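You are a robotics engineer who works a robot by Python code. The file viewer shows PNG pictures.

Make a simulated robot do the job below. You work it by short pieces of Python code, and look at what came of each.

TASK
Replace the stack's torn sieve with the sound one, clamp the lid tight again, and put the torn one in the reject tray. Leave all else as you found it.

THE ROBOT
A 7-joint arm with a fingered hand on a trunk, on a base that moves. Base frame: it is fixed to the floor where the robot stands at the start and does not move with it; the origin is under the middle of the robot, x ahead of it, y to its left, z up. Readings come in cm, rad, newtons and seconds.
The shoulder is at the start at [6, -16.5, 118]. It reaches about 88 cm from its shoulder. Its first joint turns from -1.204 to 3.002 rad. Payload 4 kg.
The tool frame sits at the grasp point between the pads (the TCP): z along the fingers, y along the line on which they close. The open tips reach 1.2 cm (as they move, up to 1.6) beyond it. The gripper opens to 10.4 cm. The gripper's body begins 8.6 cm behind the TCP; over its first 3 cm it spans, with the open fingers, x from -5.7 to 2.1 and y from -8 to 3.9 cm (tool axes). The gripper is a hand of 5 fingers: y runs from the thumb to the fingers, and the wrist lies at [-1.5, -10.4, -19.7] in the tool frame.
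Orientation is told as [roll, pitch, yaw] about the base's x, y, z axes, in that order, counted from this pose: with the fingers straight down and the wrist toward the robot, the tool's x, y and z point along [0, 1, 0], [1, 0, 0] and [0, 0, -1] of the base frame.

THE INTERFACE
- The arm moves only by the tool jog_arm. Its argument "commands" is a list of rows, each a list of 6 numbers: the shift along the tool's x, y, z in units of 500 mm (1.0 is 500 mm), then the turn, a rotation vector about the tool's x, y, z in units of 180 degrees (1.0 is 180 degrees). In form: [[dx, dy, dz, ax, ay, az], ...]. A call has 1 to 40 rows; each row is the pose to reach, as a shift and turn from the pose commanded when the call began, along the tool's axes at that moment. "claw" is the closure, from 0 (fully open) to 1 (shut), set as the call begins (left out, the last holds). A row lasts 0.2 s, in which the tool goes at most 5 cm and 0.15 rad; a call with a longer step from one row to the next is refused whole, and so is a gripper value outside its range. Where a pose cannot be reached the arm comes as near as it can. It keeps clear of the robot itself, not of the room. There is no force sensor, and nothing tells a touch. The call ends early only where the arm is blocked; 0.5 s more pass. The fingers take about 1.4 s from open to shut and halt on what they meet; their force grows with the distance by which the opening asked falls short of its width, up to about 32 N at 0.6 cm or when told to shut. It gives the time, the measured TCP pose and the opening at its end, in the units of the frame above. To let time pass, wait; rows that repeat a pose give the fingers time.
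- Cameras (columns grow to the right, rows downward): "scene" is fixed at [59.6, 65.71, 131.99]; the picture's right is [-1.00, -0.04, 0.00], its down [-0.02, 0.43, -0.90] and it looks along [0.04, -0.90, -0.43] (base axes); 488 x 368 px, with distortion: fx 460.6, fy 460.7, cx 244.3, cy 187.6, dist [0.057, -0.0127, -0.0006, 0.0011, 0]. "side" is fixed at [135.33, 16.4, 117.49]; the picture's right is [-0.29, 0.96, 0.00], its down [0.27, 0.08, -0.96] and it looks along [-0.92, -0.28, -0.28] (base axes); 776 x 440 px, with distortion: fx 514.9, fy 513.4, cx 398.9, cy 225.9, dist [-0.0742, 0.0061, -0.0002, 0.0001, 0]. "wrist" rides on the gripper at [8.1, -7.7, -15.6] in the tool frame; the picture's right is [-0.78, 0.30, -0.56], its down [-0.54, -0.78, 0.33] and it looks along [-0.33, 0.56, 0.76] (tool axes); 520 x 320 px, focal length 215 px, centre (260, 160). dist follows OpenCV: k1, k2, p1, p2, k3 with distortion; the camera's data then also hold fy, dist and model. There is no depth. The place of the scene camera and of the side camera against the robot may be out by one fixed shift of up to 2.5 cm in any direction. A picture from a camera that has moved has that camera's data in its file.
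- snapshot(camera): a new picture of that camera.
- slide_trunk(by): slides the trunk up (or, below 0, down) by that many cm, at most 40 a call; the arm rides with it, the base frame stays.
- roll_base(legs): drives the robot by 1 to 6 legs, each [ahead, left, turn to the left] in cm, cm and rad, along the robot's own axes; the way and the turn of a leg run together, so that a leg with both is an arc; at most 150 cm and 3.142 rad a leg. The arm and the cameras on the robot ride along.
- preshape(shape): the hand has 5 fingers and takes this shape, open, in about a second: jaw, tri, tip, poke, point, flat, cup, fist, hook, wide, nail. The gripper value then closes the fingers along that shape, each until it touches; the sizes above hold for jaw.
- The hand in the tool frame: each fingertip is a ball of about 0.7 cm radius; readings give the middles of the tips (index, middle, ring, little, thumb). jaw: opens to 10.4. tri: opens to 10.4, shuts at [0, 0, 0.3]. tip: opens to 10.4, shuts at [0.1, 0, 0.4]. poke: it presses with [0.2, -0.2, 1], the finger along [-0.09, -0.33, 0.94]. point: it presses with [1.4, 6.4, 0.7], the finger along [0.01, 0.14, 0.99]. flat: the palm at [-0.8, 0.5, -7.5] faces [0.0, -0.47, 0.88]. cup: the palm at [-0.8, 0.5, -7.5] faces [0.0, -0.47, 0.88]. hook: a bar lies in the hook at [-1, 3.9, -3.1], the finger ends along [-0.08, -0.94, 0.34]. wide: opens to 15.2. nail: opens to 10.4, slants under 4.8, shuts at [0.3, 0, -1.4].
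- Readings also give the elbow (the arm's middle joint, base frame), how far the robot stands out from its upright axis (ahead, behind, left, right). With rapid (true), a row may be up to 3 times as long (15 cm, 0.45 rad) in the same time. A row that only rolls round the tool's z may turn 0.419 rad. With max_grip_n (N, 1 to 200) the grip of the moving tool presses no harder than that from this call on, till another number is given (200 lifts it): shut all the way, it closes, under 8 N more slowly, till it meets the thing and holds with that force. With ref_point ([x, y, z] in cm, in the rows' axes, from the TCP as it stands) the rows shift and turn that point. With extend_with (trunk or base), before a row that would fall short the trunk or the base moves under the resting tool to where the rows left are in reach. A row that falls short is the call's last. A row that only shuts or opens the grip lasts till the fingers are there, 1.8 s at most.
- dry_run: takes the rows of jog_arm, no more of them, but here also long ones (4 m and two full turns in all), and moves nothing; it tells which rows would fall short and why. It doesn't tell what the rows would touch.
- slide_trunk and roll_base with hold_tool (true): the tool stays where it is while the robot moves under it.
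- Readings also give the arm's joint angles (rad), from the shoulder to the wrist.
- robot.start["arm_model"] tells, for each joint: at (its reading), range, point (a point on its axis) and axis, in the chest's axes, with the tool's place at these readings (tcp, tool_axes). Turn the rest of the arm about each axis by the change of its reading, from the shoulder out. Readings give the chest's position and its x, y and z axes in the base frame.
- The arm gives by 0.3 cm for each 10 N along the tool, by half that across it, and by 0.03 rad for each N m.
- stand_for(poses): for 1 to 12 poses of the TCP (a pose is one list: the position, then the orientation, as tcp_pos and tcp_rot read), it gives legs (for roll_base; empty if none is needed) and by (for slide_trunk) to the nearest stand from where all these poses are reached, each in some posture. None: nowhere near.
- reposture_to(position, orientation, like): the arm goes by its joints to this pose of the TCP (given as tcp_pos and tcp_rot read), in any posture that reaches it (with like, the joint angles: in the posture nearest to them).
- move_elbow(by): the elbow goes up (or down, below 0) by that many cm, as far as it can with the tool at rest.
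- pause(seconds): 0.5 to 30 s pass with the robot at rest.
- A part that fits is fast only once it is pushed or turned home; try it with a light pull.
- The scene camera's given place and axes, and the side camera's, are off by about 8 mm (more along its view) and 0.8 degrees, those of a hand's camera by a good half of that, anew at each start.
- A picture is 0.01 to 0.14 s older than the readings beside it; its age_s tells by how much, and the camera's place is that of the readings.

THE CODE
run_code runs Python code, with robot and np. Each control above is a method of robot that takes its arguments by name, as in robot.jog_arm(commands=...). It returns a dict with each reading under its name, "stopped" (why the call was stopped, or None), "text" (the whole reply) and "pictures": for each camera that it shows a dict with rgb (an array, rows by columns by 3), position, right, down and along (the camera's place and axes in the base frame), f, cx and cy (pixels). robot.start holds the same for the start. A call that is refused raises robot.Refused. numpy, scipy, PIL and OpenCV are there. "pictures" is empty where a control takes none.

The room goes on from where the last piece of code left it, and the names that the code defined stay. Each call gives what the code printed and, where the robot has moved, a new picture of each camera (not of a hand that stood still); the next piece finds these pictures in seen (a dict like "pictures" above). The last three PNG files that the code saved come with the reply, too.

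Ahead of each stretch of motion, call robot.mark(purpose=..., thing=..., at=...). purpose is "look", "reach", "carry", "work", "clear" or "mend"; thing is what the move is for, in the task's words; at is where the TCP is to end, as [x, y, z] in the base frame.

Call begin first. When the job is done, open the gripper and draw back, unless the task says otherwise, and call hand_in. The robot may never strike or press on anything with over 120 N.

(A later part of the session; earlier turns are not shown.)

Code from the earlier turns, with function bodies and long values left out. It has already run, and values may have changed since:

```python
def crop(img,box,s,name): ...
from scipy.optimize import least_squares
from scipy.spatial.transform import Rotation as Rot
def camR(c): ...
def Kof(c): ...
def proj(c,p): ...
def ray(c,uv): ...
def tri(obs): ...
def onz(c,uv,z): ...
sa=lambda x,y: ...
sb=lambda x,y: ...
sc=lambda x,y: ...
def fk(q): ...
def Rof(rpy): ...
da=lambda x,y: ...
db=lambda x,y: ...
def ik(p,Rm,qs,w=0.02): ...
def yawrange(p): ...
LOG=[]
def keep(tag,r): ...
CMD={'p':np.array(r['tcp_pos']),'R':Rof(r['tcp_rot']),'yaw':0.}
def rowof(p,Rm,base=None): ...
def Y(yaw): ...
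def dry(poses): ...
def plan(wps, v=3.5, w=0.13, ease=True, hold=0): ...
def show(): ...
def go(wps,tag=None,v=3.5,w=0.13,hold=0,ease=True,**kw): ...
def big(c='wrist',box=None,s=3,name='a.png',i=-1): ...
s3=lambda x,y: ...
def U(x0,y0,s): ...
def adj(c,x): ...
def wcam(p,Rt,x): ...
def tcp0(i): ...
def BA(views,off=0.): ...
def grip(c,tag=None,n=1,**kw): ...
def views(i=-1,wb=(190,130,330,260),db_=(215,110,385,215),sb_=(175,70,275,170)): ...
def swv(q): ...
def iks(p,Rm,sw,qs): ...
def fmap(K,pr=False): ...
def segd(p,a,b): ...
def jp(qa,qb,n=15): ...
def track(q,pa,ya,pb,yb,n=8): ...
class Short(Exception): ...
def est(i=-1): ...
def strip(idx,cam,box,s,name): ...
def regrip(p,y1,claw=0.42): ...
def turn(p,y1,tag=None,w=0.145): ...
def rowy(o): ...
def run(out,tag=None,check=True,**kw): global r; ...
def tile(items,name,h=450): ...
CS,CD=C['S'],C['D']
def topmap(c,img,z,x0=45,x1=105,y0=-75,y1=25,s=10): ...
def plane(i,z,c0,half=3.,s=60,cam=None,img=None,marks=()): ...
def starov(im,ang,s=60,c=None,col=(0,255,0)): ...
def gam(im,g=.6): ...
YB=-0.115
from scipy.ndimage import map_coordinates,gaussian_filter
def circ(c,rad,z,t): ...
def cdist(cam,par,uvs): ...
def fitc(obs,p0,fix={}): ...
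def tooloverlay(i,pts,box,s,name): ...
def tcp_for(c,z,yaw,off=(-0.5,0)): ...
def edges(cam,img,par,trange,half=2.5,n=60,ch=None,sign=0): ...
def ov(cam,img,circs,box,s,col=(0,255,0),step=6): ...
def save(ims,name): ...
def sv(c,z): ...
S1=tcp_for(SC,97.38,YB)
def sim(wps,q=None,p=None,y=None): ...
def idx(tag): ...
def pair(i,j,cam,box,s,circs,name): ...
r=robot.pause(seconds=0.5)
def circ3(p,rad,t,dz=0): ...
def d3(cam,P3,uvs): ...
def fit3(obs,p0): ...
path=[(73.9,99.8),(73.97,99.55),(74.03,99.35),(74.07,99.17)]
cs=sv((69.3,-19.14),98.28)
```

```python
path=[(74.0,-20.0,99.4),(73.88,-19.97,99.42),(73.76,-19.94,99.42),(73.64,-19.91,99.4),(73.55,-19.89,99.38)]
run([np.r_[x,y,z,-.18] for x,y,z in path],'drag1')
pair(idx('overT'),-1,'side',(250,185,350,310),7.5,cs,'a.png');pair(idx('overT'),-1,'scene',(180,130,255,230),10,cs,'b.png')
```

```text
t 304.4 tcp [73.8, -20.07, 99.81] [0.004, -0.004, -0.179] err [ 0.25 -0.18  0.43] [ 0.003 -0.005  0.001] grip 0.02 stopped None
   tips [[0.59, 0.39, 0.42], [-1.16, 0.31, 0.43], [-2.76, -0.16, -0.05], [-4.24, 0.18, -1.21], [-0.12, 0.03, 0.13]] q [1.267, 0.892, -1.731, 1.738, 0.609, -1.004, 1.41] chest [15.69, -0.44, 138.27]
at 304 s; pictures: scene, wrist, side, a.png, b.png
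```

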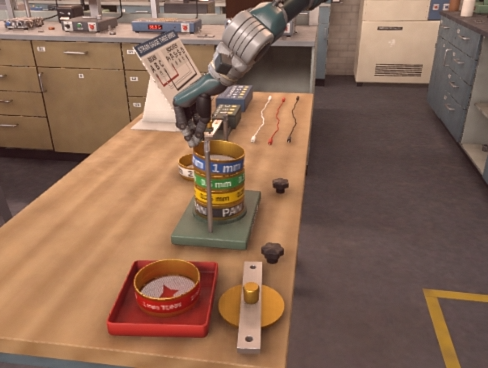

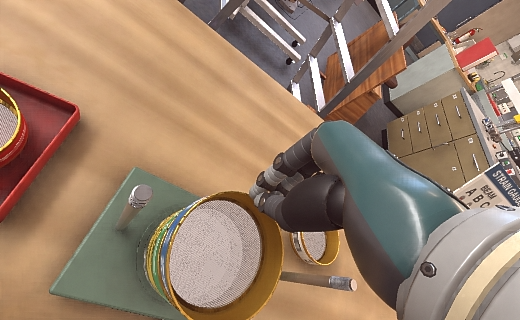

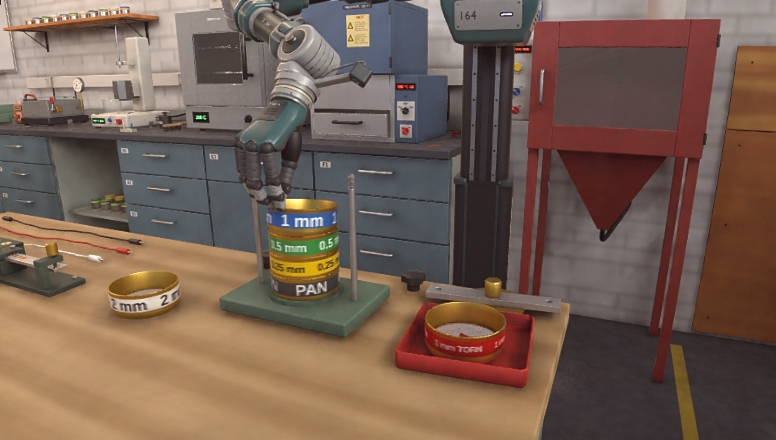

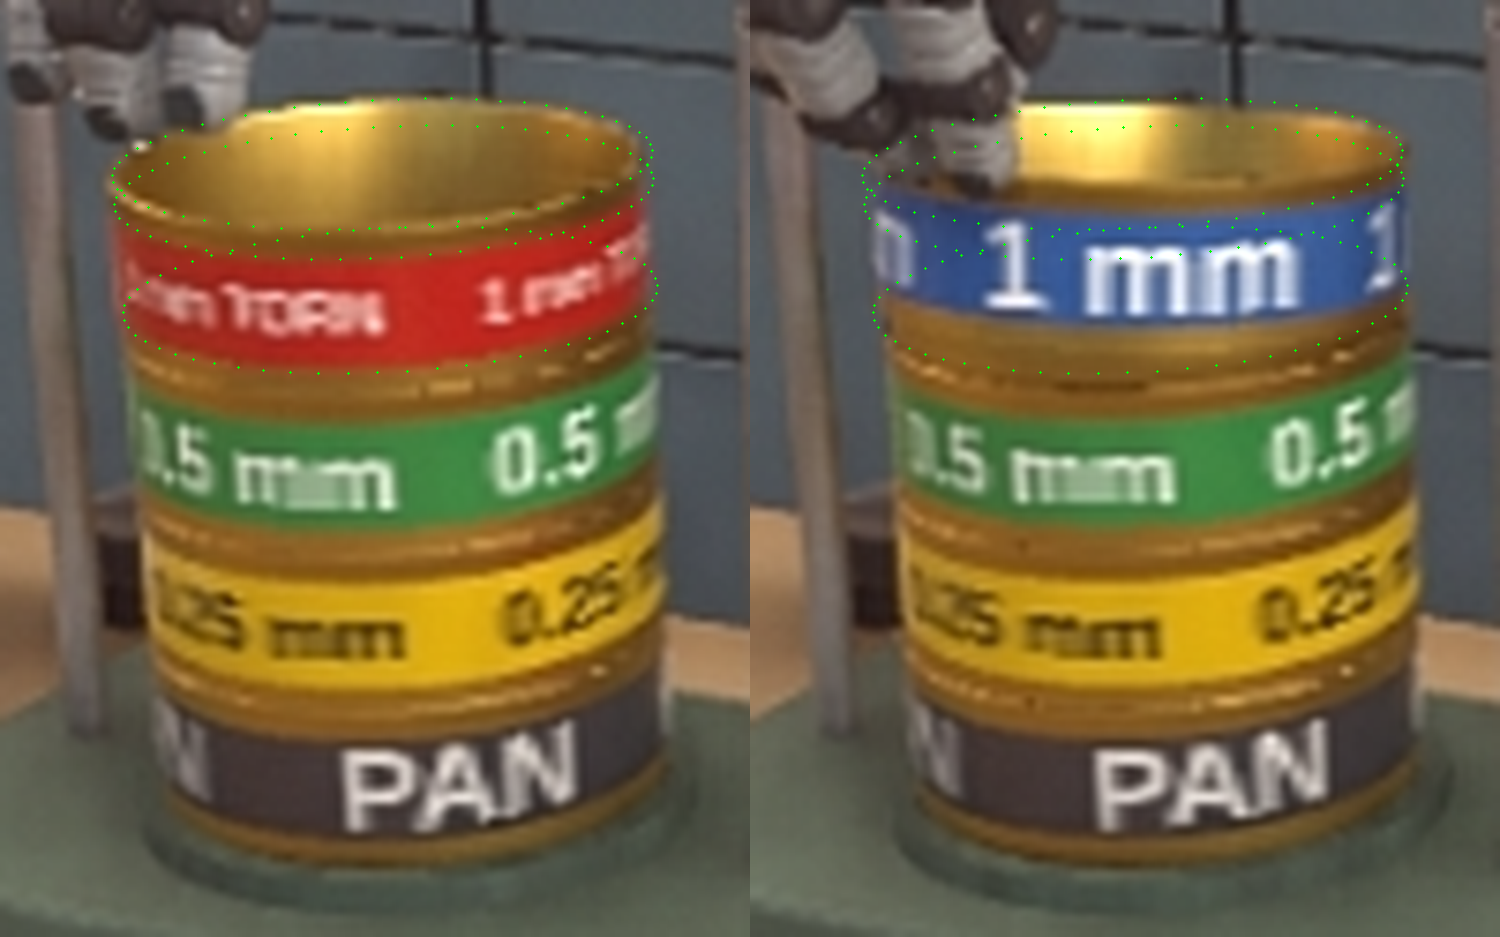

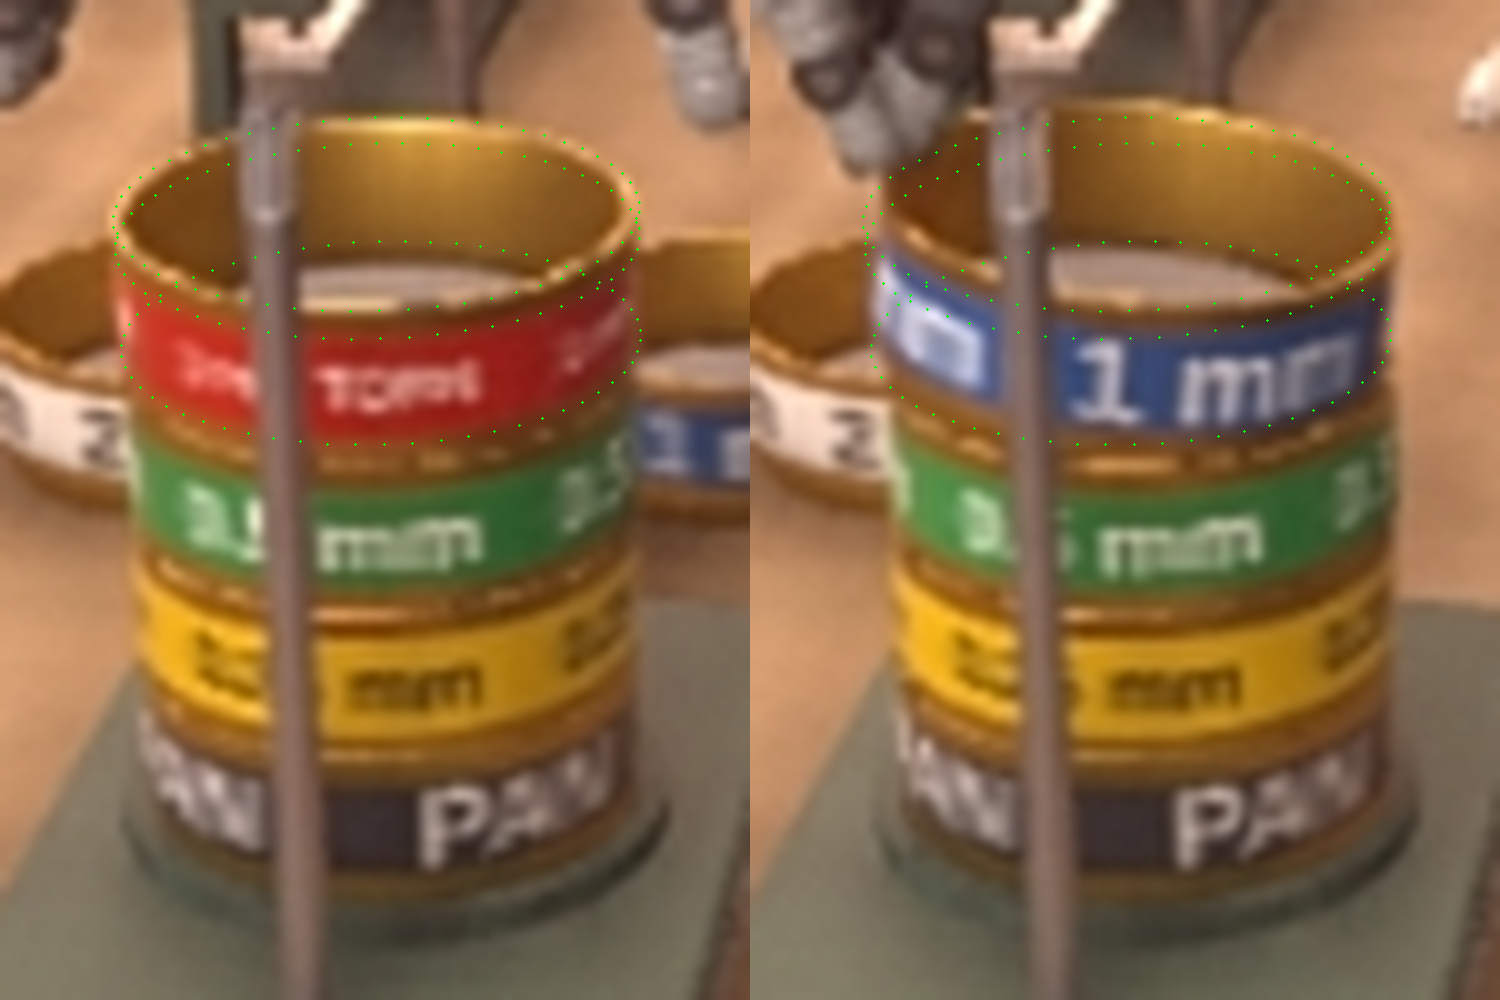

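```python
robot.mark(purpose='mend',thing='sound sieve: grip anew and reseat it',at=S1.tolist())
run([np.r_[73.8,-19.97,99.7,-.18],np.r_[73.9,-20,100.2,-.18],np.r_[73.9,-20,101.2,-.18],np.r_[73.5,-19.9,102,-.17]])
go([(np.r_[S1[:2],101.6],YB)],tag='overS2',v=1.0,claw=0.17,hold=1)
big('side',(250,185,350,265),12,'a.png');big('scene',(180,130,255,200),14,'b.png');big('wrist',(170,145,310,285),8,'c.png')
```

```text
t 305.7 tcp [73.44, -19.93, 101.91] [0.004, 0.002, -0.172] err [-0.06 -0.03 -0.09] [ 0.004  0.001 -0.002] grip 0.02 stopped None
   tips [[0.48, 0.17, 0.46], [-1.11, 0.21, 0.22], [-2.79, 0.23, -0.02], [-4.21, 0.62, -1.17], [-0.11, 0.08, 0.06]] q [1.3, 0.916, -1.712, 1.784, 0.654, -1.035, 1.374] chest [15.57, -0.36, 138.31]
t 308.1 tcp [69.34, -18.7, 101.68] [0.002, 0.0, -0.119] err [ 0.   -0.08  0.08] [ 0.002 -0.    -0.004] grip 12.6 stopped None
   tips [[0.63, 6.98, -0.35], [-1.05, 7.03, -0.23], [-2.83, 6.91, -0.72], [-4.35, 6.59, -2.58], [0.07, -7.07, -0.5]] q [1.3, 0.972, -1.754, 1.937, 0.59, -1.065, 1.428] chest [15.55, -0.48, 137.99]
at 308 s; pictures: scene, wrist, side, a.png, b.png, c.png
```

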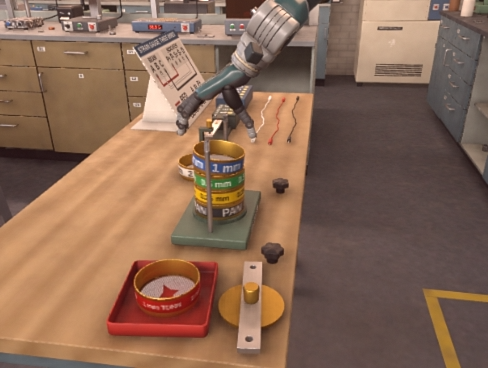

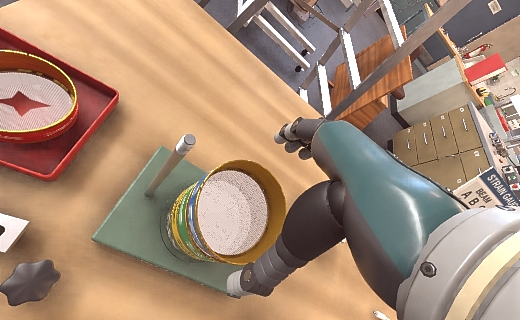

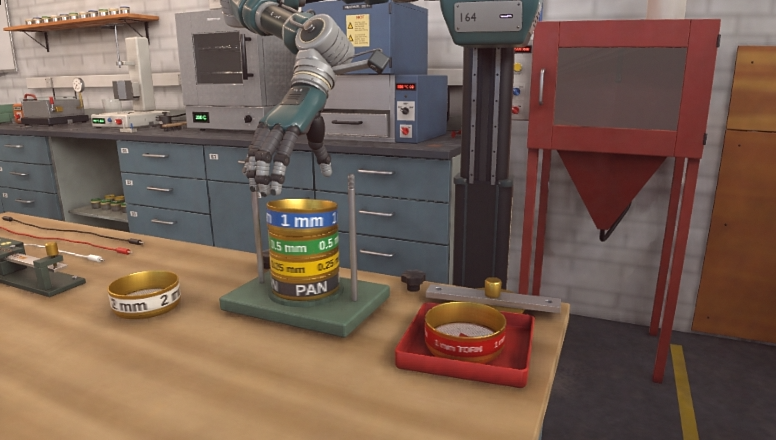

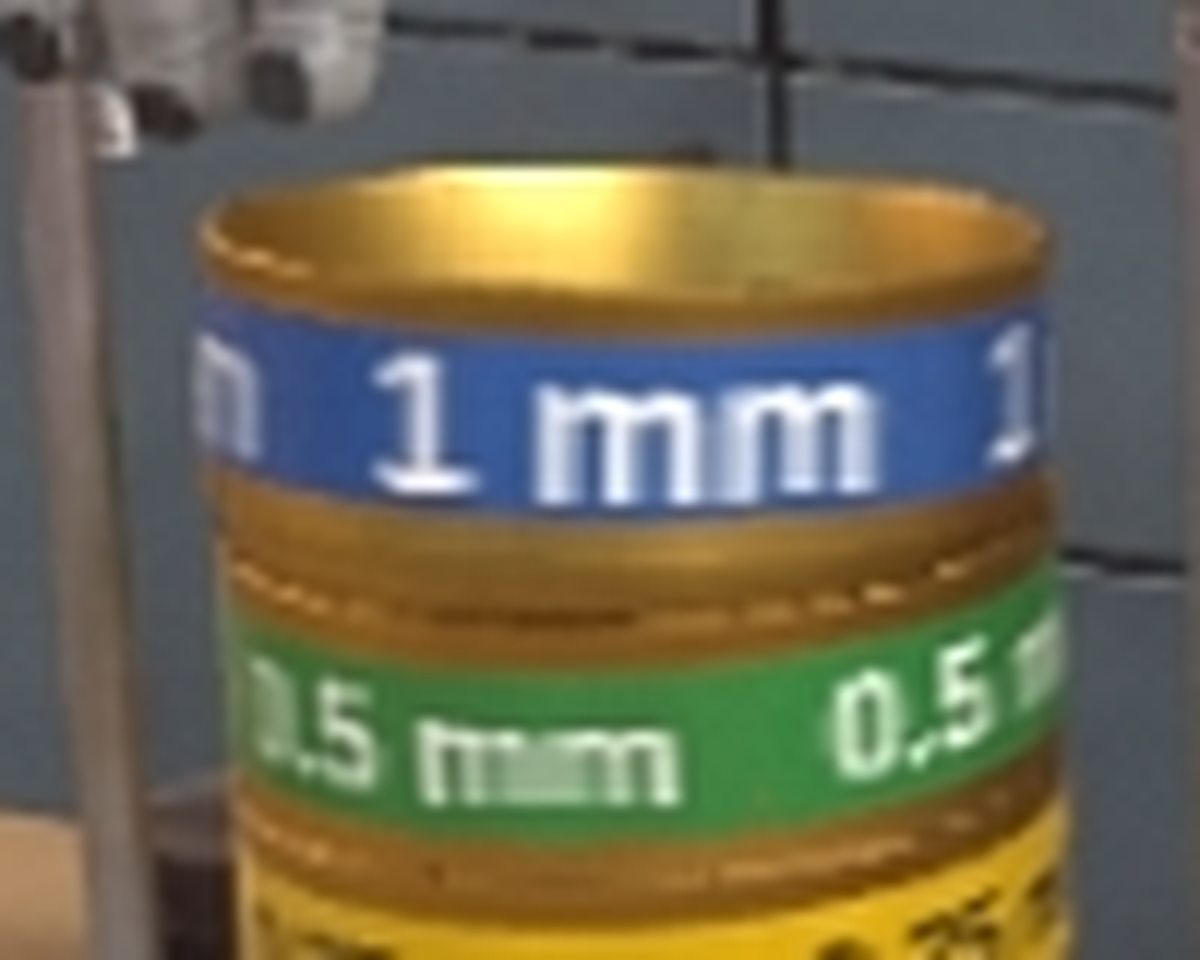

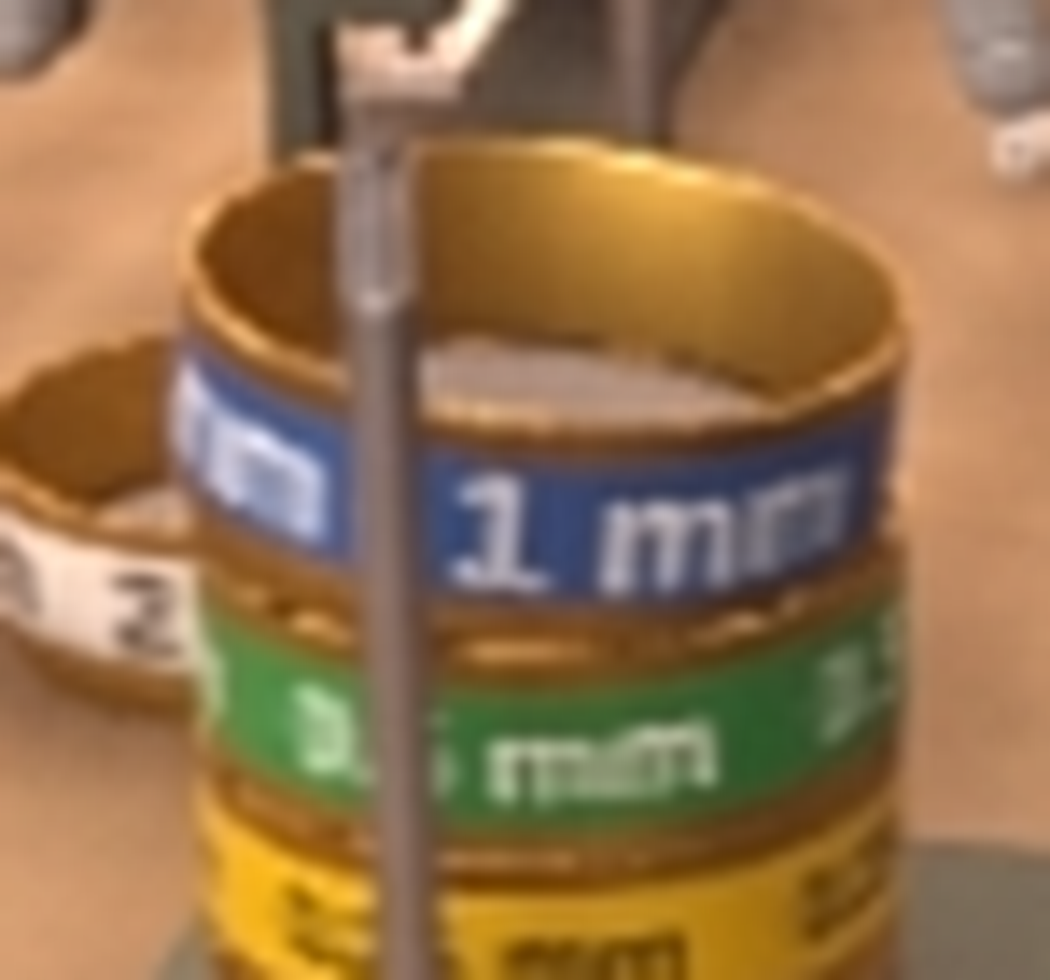

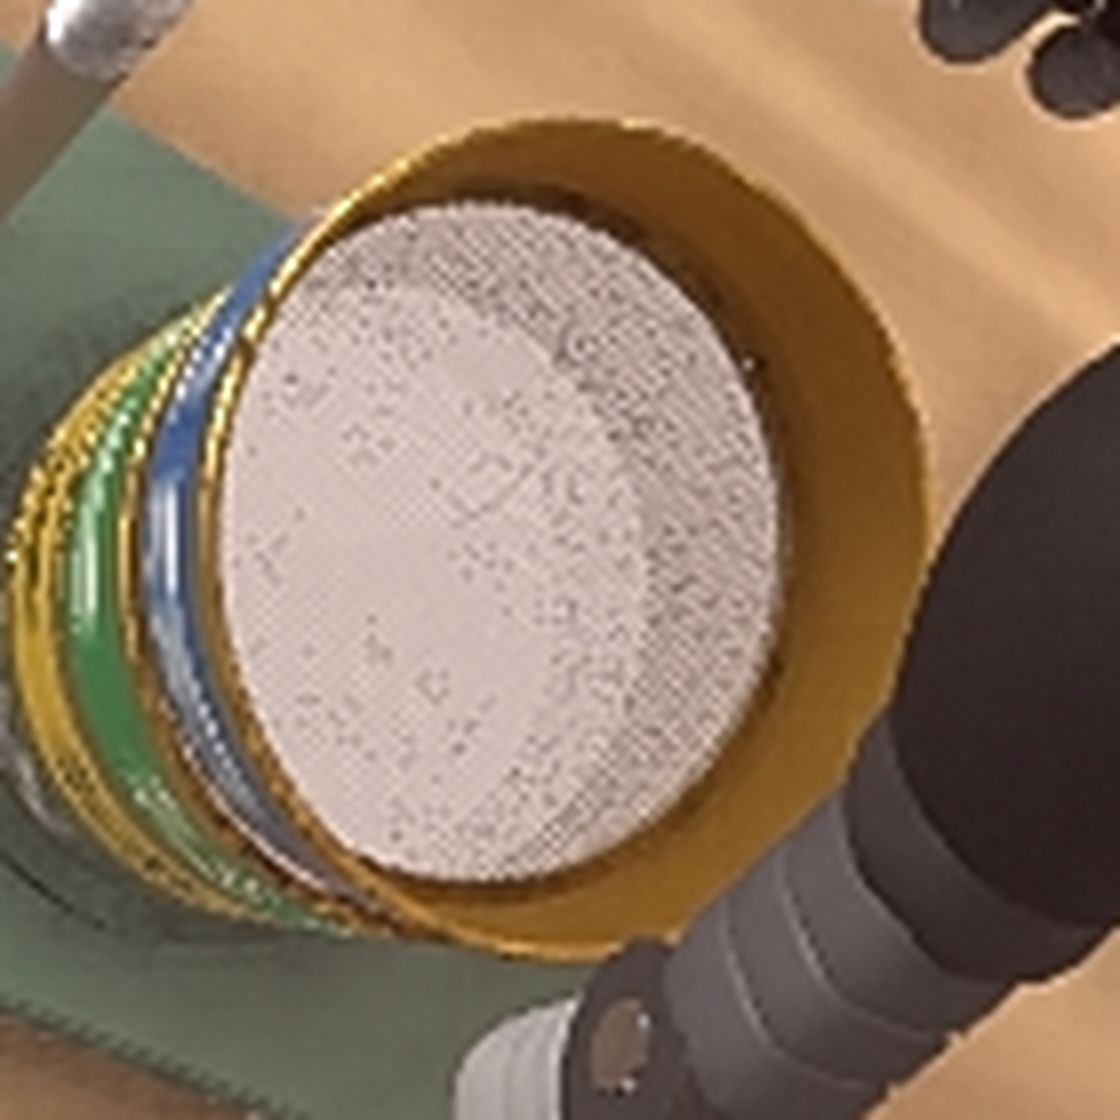

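```python
FEAT={'blue':lambda I:I[...,2]-I[...,0],'green':lambda I:I[...,1]-I[...,0]*.9-.1*I[...,2],'red':lambda I:I[...,0]*.75-I[...,1]*1.1,'white':lambda I:I[...,2]-.35*I[...,0]}
RB=5.14;ZT=-.57;ZB=-2.76
def bandpts(p,cam):
    Rm=Rot.from_rotvec([p[3],p[4],0]).as_matrix();v=Rm.T@(cam['position']-p[:3]);a0=np.arctan2(v[1],v[0]);h=np.arccos(min(1,RB/np.hypot(v[0],v[1])))
    t=a0+np.linspace(-h*.88,h*.88,40);P_=[];Q_=[];wt=[]
    for dz,s in((ZT,1),(ZB,-1)):
        P_.append(circ3(p,RB,t,dz));Q_.append((circ3(p,RB,t+.01,dz),circ3(p,RB,t,dz+s*.1)));wt+=[1]*len(t)
    for s in(-1,1):
        for dz in np.linspace(ZT-.35,ZB+.35,8):
            tq=np.array([a0+s*h]);P_.append(circ3(p,RB,tq,dz));Q_.append((circ3(p,RB,tq,dz+.05),circ3(p,RB+.1,tq,dz)));wt.append(1)
    A=np.concatenate(P_);e=proj(cam,A);tg=proj(cam,np.concatenate([q[0] for q in Q_]))-e;o=proj(cam,np.concatenate([q[1] for q in Q_]))-e
    n=np.c_[tg[:,1],-tg[:,0]];n/=np.linalg.norm(n,axis=1)[:,None];n*=np.sign((n*o).sum(1))[:,None]
    return e,n
def bandfit(i,col,p0,level=False,cams=('side','scene'),verbose=False):
    p=np.array(p0,float);cc={'side':CD,'scene':CS}
    Fs={c:gaussian_filter(FEAT[col](LOG[i]['pics'][c]['rgb'].astype(float)),.5) for c in cams}
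    for half in(3.5,2.2,1.6,1.6):
        M=[]
        for c in cams:
            e,n=bandpts(p,cc[c]);s=np.arange(-half,half+.01,.1);q=e[:,None]+n[:,None]*s[None,:,None]
            g=lambda d:map_coordinates(Fs[c],[(q+n[:,None]*d)[...,1],(q+n[:,None]*d)[...,0]],order=3,prefilter=True)
            gr=g(-.6)-g(.6);k=gr.argmax(1);m=gr.max(1);ok=(k>0)&(k<len(s)-1)&(m>.35*np.percentile(m,75))
            M.append((cc[c],e+n*s[k][:,None],n,ok))
        def f(x):
            res=[(((bandpts(x,c)[0]-t_)*n).sum(1)*ok) for c,t_,n,ok in M]
            return np.concatenate(res+[x[3:]*(1e3 if level else 1)])
        s_=least_squares(f,p,loss='cauchy',f_scale=.3,x_scale=[1,1,1,.1,.1],max_nfev=20);p=s_.x
    if verbose:print([(m[3][:80].sum(),m[3][80:88].sum(),m[3][88:].sum()) for m in M],np.median(np.abs(s_.fun[s_.fun!=0])).round(2))
    return p
np.set_printoptions(suppress=True,precision=3)
for tag,col,z in[('relLid','white',101.45),('relLid','red',98.28),('relLid','green',95.1),('overT','red',98.28),('overT','green',95.1),('overS','green',95.1),('overS2','green',95.1),('overS2','blue',98.6)]:
    print(tag,col,bandfit(idx(tag),col,[69.25,-19.14,z,0,-.09 if col=='blue' else 0],verbose=True))
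```

```text
[(np.int64(80), np.int64(2), np.int64(3)), (np.int64(73), np.int64(7), np.int64(0))] 0.11
relLid white [ 69.325 -19.171 101.451  -0.007  -0.001]
[(np.int64(75), np.int64(8), np.int64(8)), (np.int64(68), np.int64(8), np.int64(0))] 0.22
relLid red [ 69.212 -19.191  98.331  -0.02    0.02 ]
[(np.int64(79), np.int64(0), np.int64(3)), (np.int64(69), np.int64(5), np.int64(0))] 0.2
relLid green [ 69.287 -19.201  95.142  -0.021   0.006]
[(np.int64(74), np.int64(8), np.int64(8)), (np.int64(66), np.int64(5), np.int64(1))] 0.28
overT red [ 69.218 -19.313  98.349  -0.022   0.027]
[(np.int64(79), np.int64(0), np.int64(2)), (np.int64(71), np.int64(4), np.int64(0))] 0.2
overT green [ 69.289 -19.263  95.146  -0.022   0.01 ]
[(np.int64(79), np.int64(0), np.int64(2)), (np.int64(75), np.int64(4), np.int64(0))] 0.2
overS green [ 69.284 -19.264  95.159  -0.025   0.011]
[(np.int64(79), np.int64(0), np.int64(2)), (np.int64(71), np.int64(4), np.int64(5))] 0.2
overS2 green [ 69.037 -19.192  95.132  -0.022   0.002]
[(np.int64(78), np.int64(0), np.int64(0)), (np.int64(75), np.int64(6), np.int64(5))] 0.21
overS2 blue [ 69.    -19.055  98.641  -0.017  -0.101]
at 308 s; pictures: none, as the robot has not moved
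```

```python
keep('now',r)
big('side',(250,160,370,320),6,'a.png')
big('scene',(170,110,270,235),7,'b.png')
big('wrist',None,2,'c.png')
print(r['text'])
for t in ['gripS','liftS','overSeatS','gripT','now']:
    i=idx(t); print(t,i,LOG[i]['r']['tcp_pos'],LOG[i]['r']['tcp_rot'],LOG[i]['r']['grip_width'],LOG[i]['r']['fingertips'])
print(bandfit(-1,'blue',[69.0,-19.06,98.64,-0.02,-0.1],verbose=True))
print(bandfit(-1,'green',[69.04,-19.19,95.13,0,0],verbose=True))
```

```text
clock: 308.1
tcp_pos: [69.34, -18.7, 101.68]
tcp_rot: [0.002, 0.0, -0.119]
grip_width: 12.6
shape: wide
fingertips: [[0.63, 6.98, -0.35], [-1.05, 7.03, -0.23], [-2.83, 6.91, -0.72], [-4.35, 6.59, -2.58], [0.07, -7.07, -0.5]]
joint angles: [1.3, 0.972, -1.754, 1.937, 0.59, -1.065, 1.428]
elbow: [41.2, -43.37, 132.13]
joints allow a turn about the tool's z of: [2.094, -0.698]
trunk travel left (down, up): [-87.7, 3.3]
robot x, y, heading: [15.36, -0.07, -0.0]
stands out: [62.4, 24.0, 24.0, 51.0]
chest position: [15.55, -0.48, 137.99]
chest axes: [[1.0, -0.0002, -0.0024], [0.0002, 1.0, 0.003], [0.0024, -0.003, 1.0]]
gripS 53 [62.67, -42.49, 85.4] [0.006, 0.003, -0.348] 10.2 [[0.6, 5.84, 0.34], [-1.09, 5.51, 0.4], [-2.82, 5.2, -0.02], [-4.29, 5.25, -1.61], [0.0, -6.09, 0.16]]
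liftS 54 [62.65, -42.71, 88.25] [0.004, 0.003, -0.348] 10.2 [[0.69, 5.66, 0.3], [-1.09, 5.51, 0.4], [-2.7, 5.18, 0.0], [-4.29, 5.25, -1.61], [-0.03, -6.17, 0.14]]
overSeatS 55 [69.54, -18.56, 99.43] [0.004, 0.002, -0.115] 9.29 [[0.43, 4.98, 0.5], [-1.13, 5.1, 0.49], [-2.7, 4.79, 0.13], [-4.36, 5.14, -1.63], [-0.13, -4.22, 0.53]]
gripT 48 [69.29, -18.44, 97.46] [0.002, -0.002, -0.109] 9.71 [[0.55, 5.91, 0.29], [-1.09, 5.68, 0.39], [-2.69, 5.34, -0.01], [-4.33, 5.18, -1.64], [0.04, -5.91, 0.22]]
now 65 [69.34, -18.7, 101.68] [0.002, 0.0, -0.119] 12.6 [[0.63, 6.98, -0.35], [-1.05, 7.03, -0.23], [-2.83, 6.91, -0.72], [-4.35, 6.59, -2.58], [0.07, -7.07, -0.5]]
[(np.int64(78), np.int64(0), np.int64(0)), (np.int64(75), np.int64(6), np.int64(6))] 0.2
[ 68.991 -19.046  98.65   -0.018  -0.099]
[(np.int64(79), np.int64(0), np.int64(2)), (np.int64(70), np.int64(4), np.int64(5))] 0.2
[ 69.031 -19.196  95.136  -0.023   0.004]
at 308 s; pictures: a.png, b.png, c.png
```

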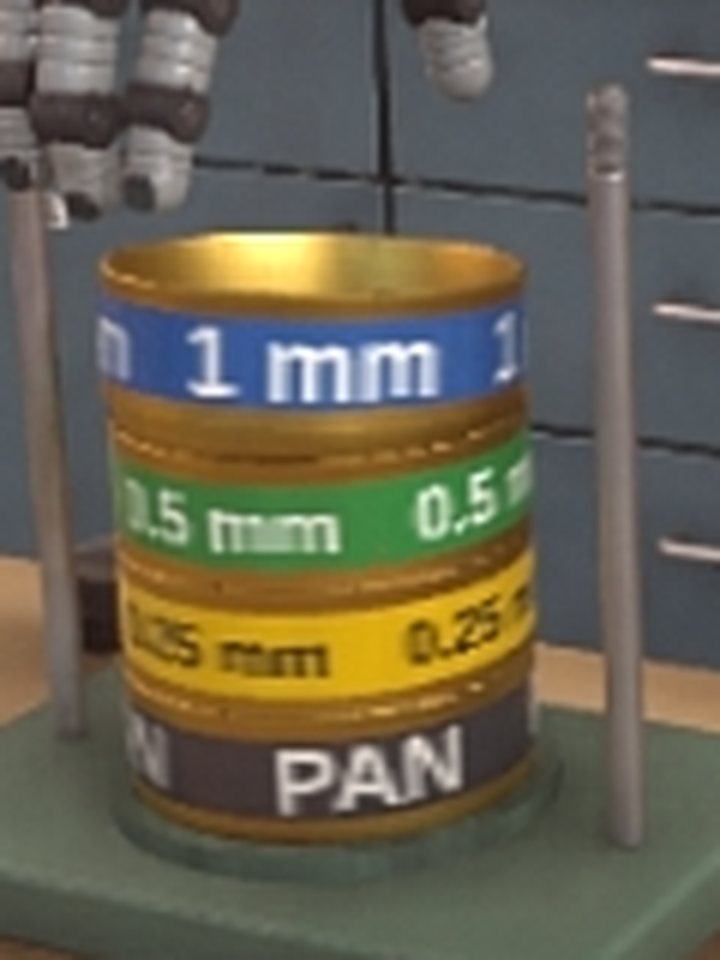

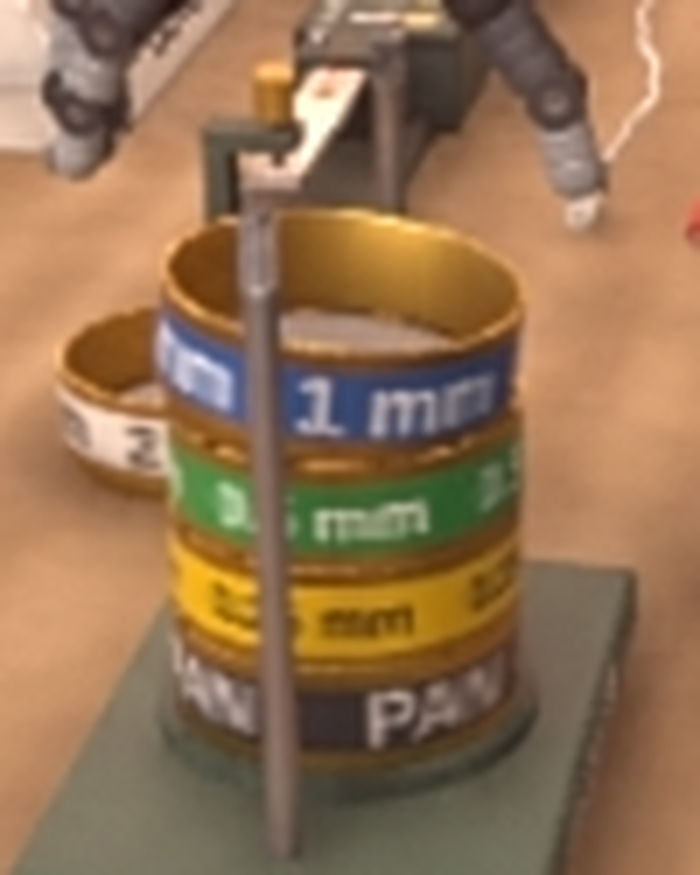

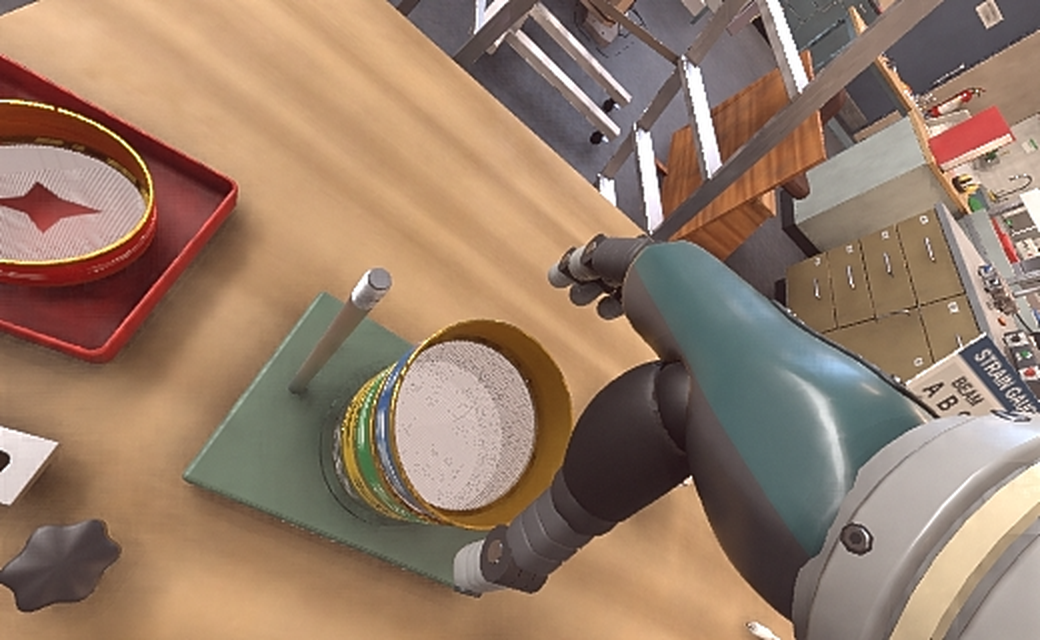

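```python
def run6(poses,tag=None,check=True,yaw=None,**kw):
    global r
    rows=[[float(x) for x in rowof(p,Rm)] for p,Rm in poses]
    if check:
        d=robot.dry_run(commands=rows)
        if 'every row is in reach' not in d['text']: raise Short('dry: '+d['text'])
    r=robot.jog_arm(commands=rows,**kw)
    CMD.update(p=np.array(poses[-1][0],float),R=poses[-1][1].copy())
    if yaw is not None: CMD['yaw']=yaw
    show()
    if tag: keep(tag,r)
    if r['stopped'] or 'out of reach' in r['text']: raise Short('fell short')
    return r
def RT(tx,ty): return Rot.from_rotvec([tx,ty,0]).as_matrix()
Rt=RT(0,-0.1)
cB=np.array([68.97,-19.02,98.65])
G6=cB+Rt@np.array([0.06,0.5,-1.0])
print(G6)
robot.mark(purpose='mend',thing='sound sieve: grip anew and reseat it',at=[float(x) for x in G6])
p0=CMD['p'].copy()
us=[0.12,0.35,0.62,0.86,1.0]
poses=[(p0+(G6-p0)*u,RT(0,-0.1*min(1,u*1.3))@Y(YB)) for u in us]
run6(poses,'downS2')
print(bandfit(-1,'blue',[69.0,-19.06,98.64,-0.02,-0.1],verbose=True))
big('side',(250,160,370,320),6,'a.png')
big('scene',(170,110,270,235),7,'b.png')
```

```text
[ 69.13  -18.52   97.661]
t 309.3 tcp [68.99, -18.65, 97.67] [0.015, -0.096, -0.117] err [-0.14 -0.13  0.01] [ 0.004  0.003 -0.001] grip 12.6 stopped None
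   tips [[0.63, 6.98, -0.35], [-1.05, 7.03, -0.23], [-2.83, 6.91, -0.72], [-4.35, 6.59, -2.58], [0.07, -7.07, -0.5]] q [1.168, 0.962, -1.756, 1.916, 0.332, -1.016, 1.576] chest [15.54, -0.48, 138.0]
[(np.int64(64), np.int64(0), np.int64(0)), (np.int64(74), np.int64(7), np.int64(5))] 0.2
[ 68.997 -19.066  98.669  -0.027  -0.1  ]
at 309 s; pictures: scene, wrist, side, a.png, b.png
```

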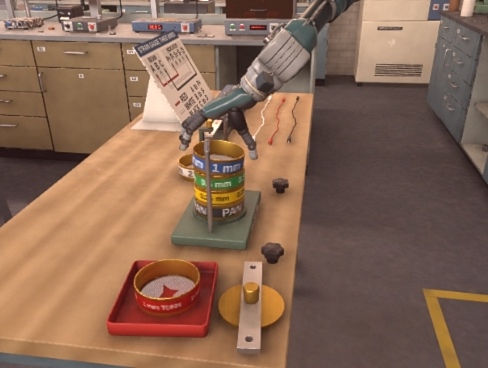

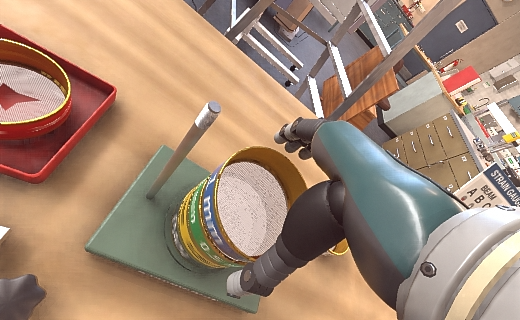

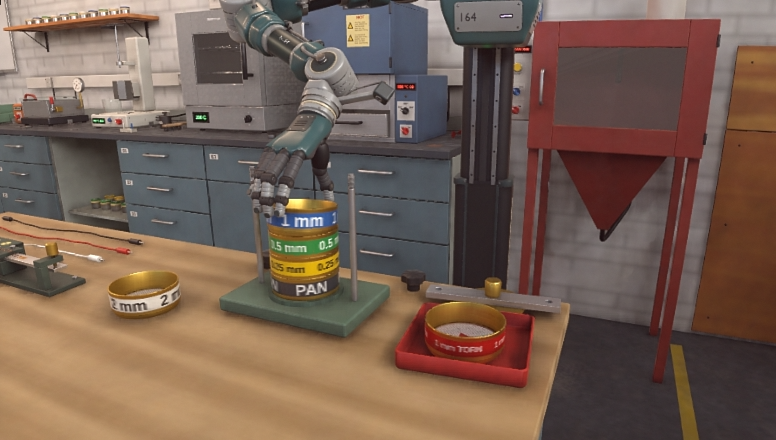

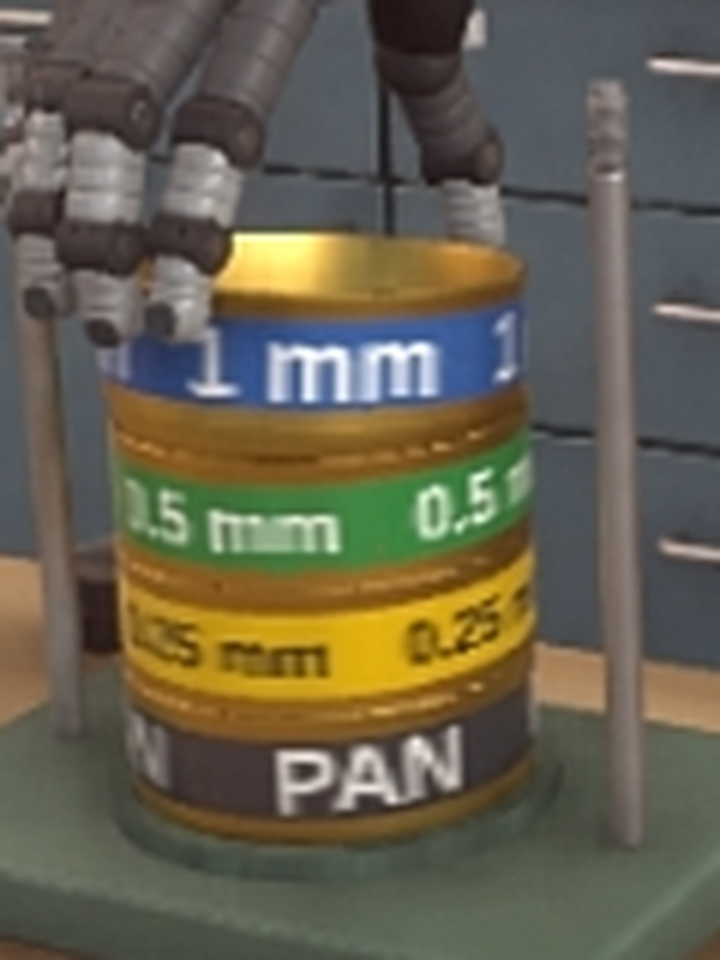

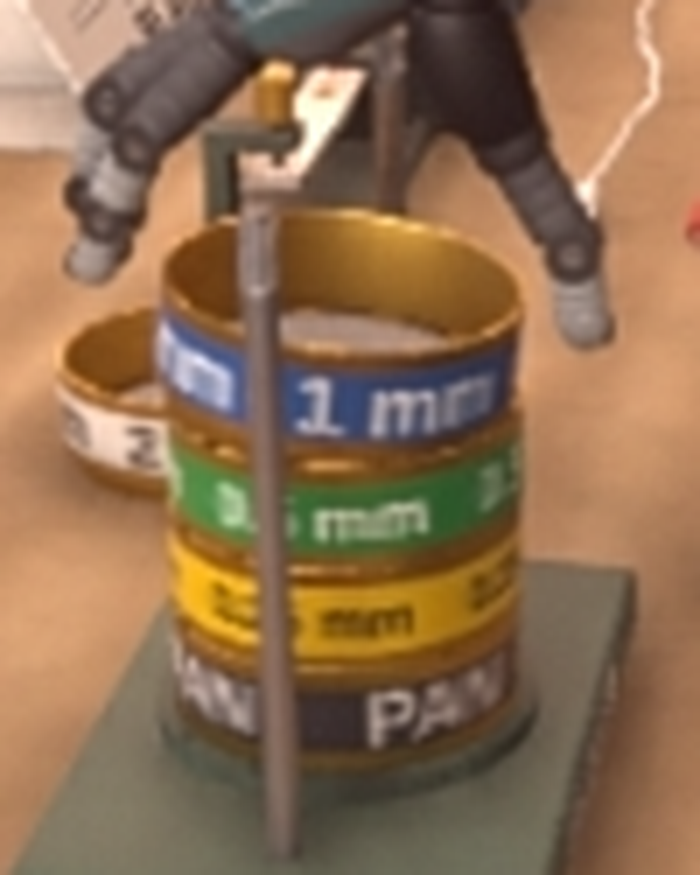

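```python
run6([(CMD['p'].copy(),CMD['R'].copy())]*3,'gripS2',claw=1.0,max_grip_n=18)
b=bandfit(-1,'blue',[69.0,-19.06,98.64,-0.02,-0.1],verbose=True);print(b)
g=bandfit(-1,'green',[69.04,-19.19,95.13,0,0],verbose=True);print(g)
big('side',(250,160,370,320),6,'a.png')
big('scene',(170,110,270,235),7,'b.png')
big('wrist',(140,90,360,320),4,'c.png')
```

```text
t 311.3 tcp [69.11, -18.65, 97.9] [0.015, -0.094, -0.117] err [-0.02 -0.13  0.24] [ 0.004  0.005 -0.001] grip 10.34 stopped None
   tips [[0.61, 5.79, 0.26], [-1.14, 5.62, 0.45], [-2.82, 5.22, -0.01], [-4.31, 5.19, -1.71], [-0.01, -5.88, 0.23]] q [1.171, 0.963, -1.756, 1.918, 0.337, -1.016, 1.571] chest [15.46, -0.41, 137.92]
[(np.int64(63), np.int64(0), np.int64(0)), (np.int64(76), np.int64(5), np.int64(3))] 0.2
[ 68.989 -19.069  98.651  -0.027  -0.106]
[(np.int64(78), np.int64(0), np.int64(2)), (np.int64(69), np.int64(4), np.int64(4))] 0.19
[ 69.028 -19.205  95.126  -0.023   0.003]
at 311 s; pictures: scene, wrist, side, a.png, b.png, c.png
```

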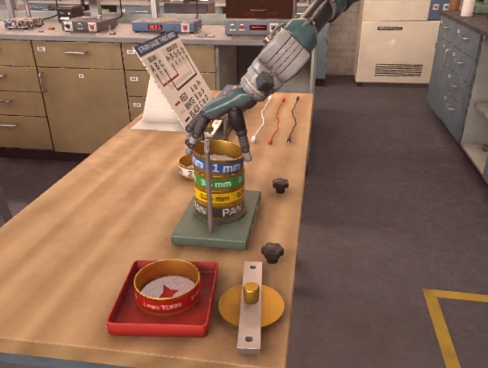

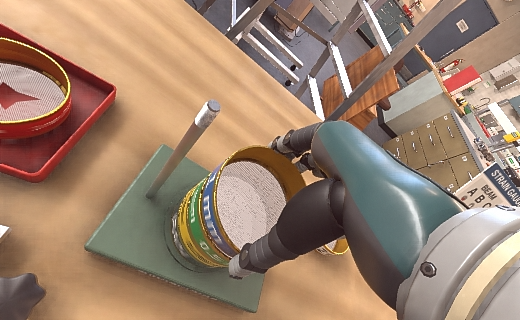

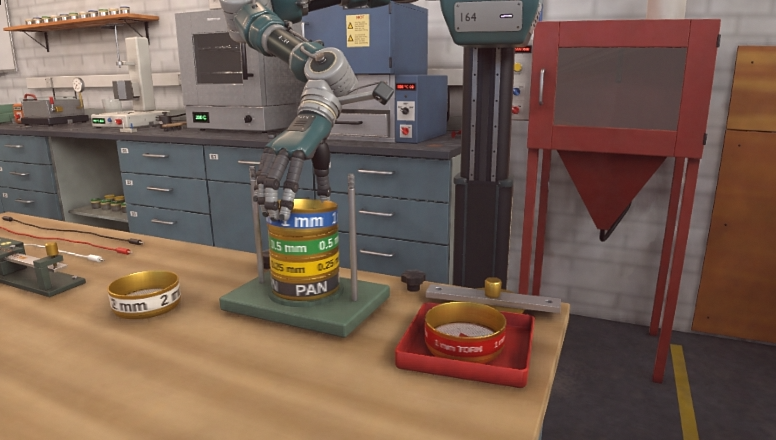

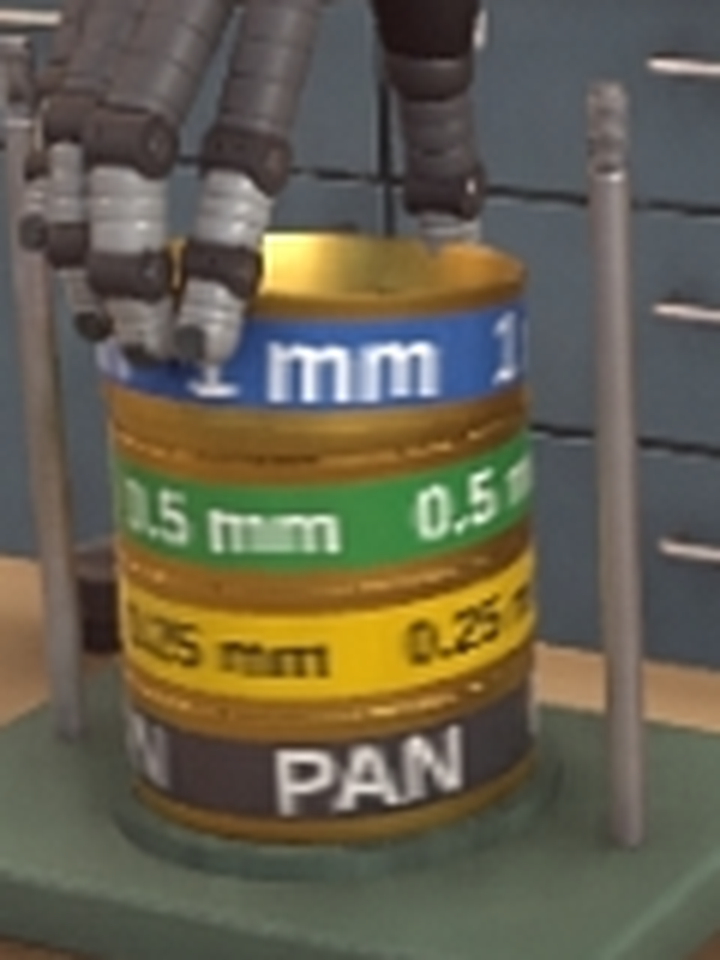

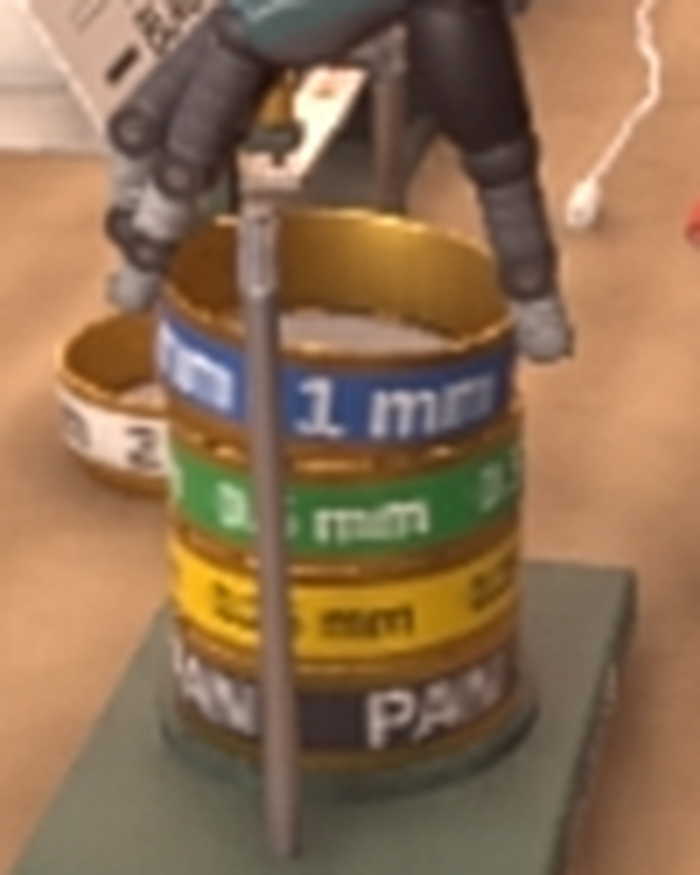

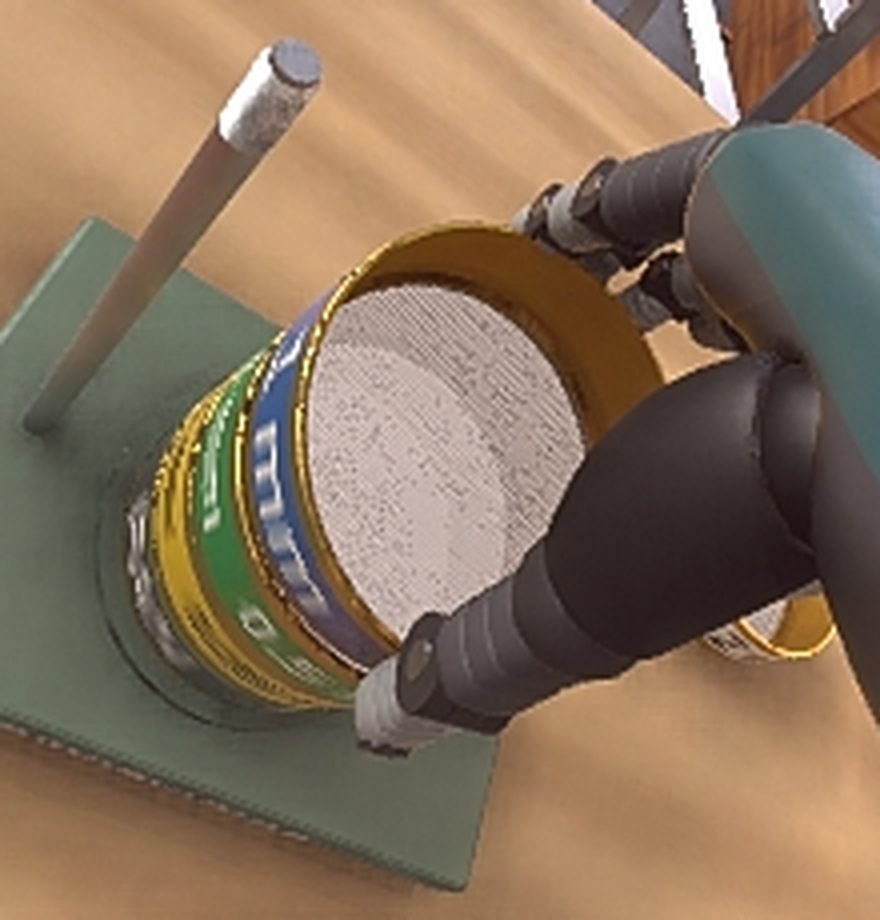

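```python
def tk(K,t):
    Rt=RT(0,t); return (np.array(K)+Rt@np.array([0.06,0.5,3.15]),Rt@Y(YB))
print(tk((69.37,-19.02,94.67),-0.1)[0],CMD['p'])
W=[((69.33,-19.03,94.95),-0.10),((69.15,-19.07,95.08),-0.09),((69.04,-19.10,95.02),-0.065),((69.02,-19.10,94.85),-0.04),((69.02,-19.10,94.65),-0.015),((69.03,-19.10,94.5),0.0),((69.04,-19.10,94.38),0.0)]
run6([tk(*w) for w in W],'seatS2',yaw=YB)
b=bandfit(-1,'blue',[69.05,-19.15,98.4,-0.02,-0.02],verbose=True);print(b)
g=bandfit(-1,'green',[69.04,-19.19,95.13,0,0],verbose=True);print(g)
big('side',(250,160,370,320),6,'a.png')
big('scene',(170,110,270,235),7,'b.png')
big('wrist',(140,90,360,320),4,'c.png')
```

```text
[ 69.115 -18.52   97.81 ] [ 69.13  -18.52   97.661]
t 313.1 tcp [69.03, -18.71, 97.56] [0.007, -0.003, -0.117] err [-0.07 -0.11  0.03] [ 0.007 -0.004 -0.002] grip 9.8 stopped None
   tips [[0.61, 5.79, 0.26], [-1.14, 5.62, 0.45], [-2.82, 5.22, -0.01], [-4.31, 5.19, -1.71], [-0.02, -5.91, 0.25]] q [1.208, 0.942, -1.754, 1.874, 0.497, -1.011, 1.473] chest [15.5, -0.42, 137.92]
[(np.int64(62), np.int64(0), np.int64(0)), (np.int64(76), np.int64(5), np.int64(3))] 0.2
[ 69.083 -19.13   98.428  -0.024  -0.02 ]
[(np.int64(78), np.int64(0), np.int64(2)), (np.int64(70), np.int64(4), np.int64(5))] 0.2
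[ 69.057 -19.216  95.129  -0.025  -0.001]
at 313 s; pictures: scene, wrist, side, a.png, b.png, c.png
```

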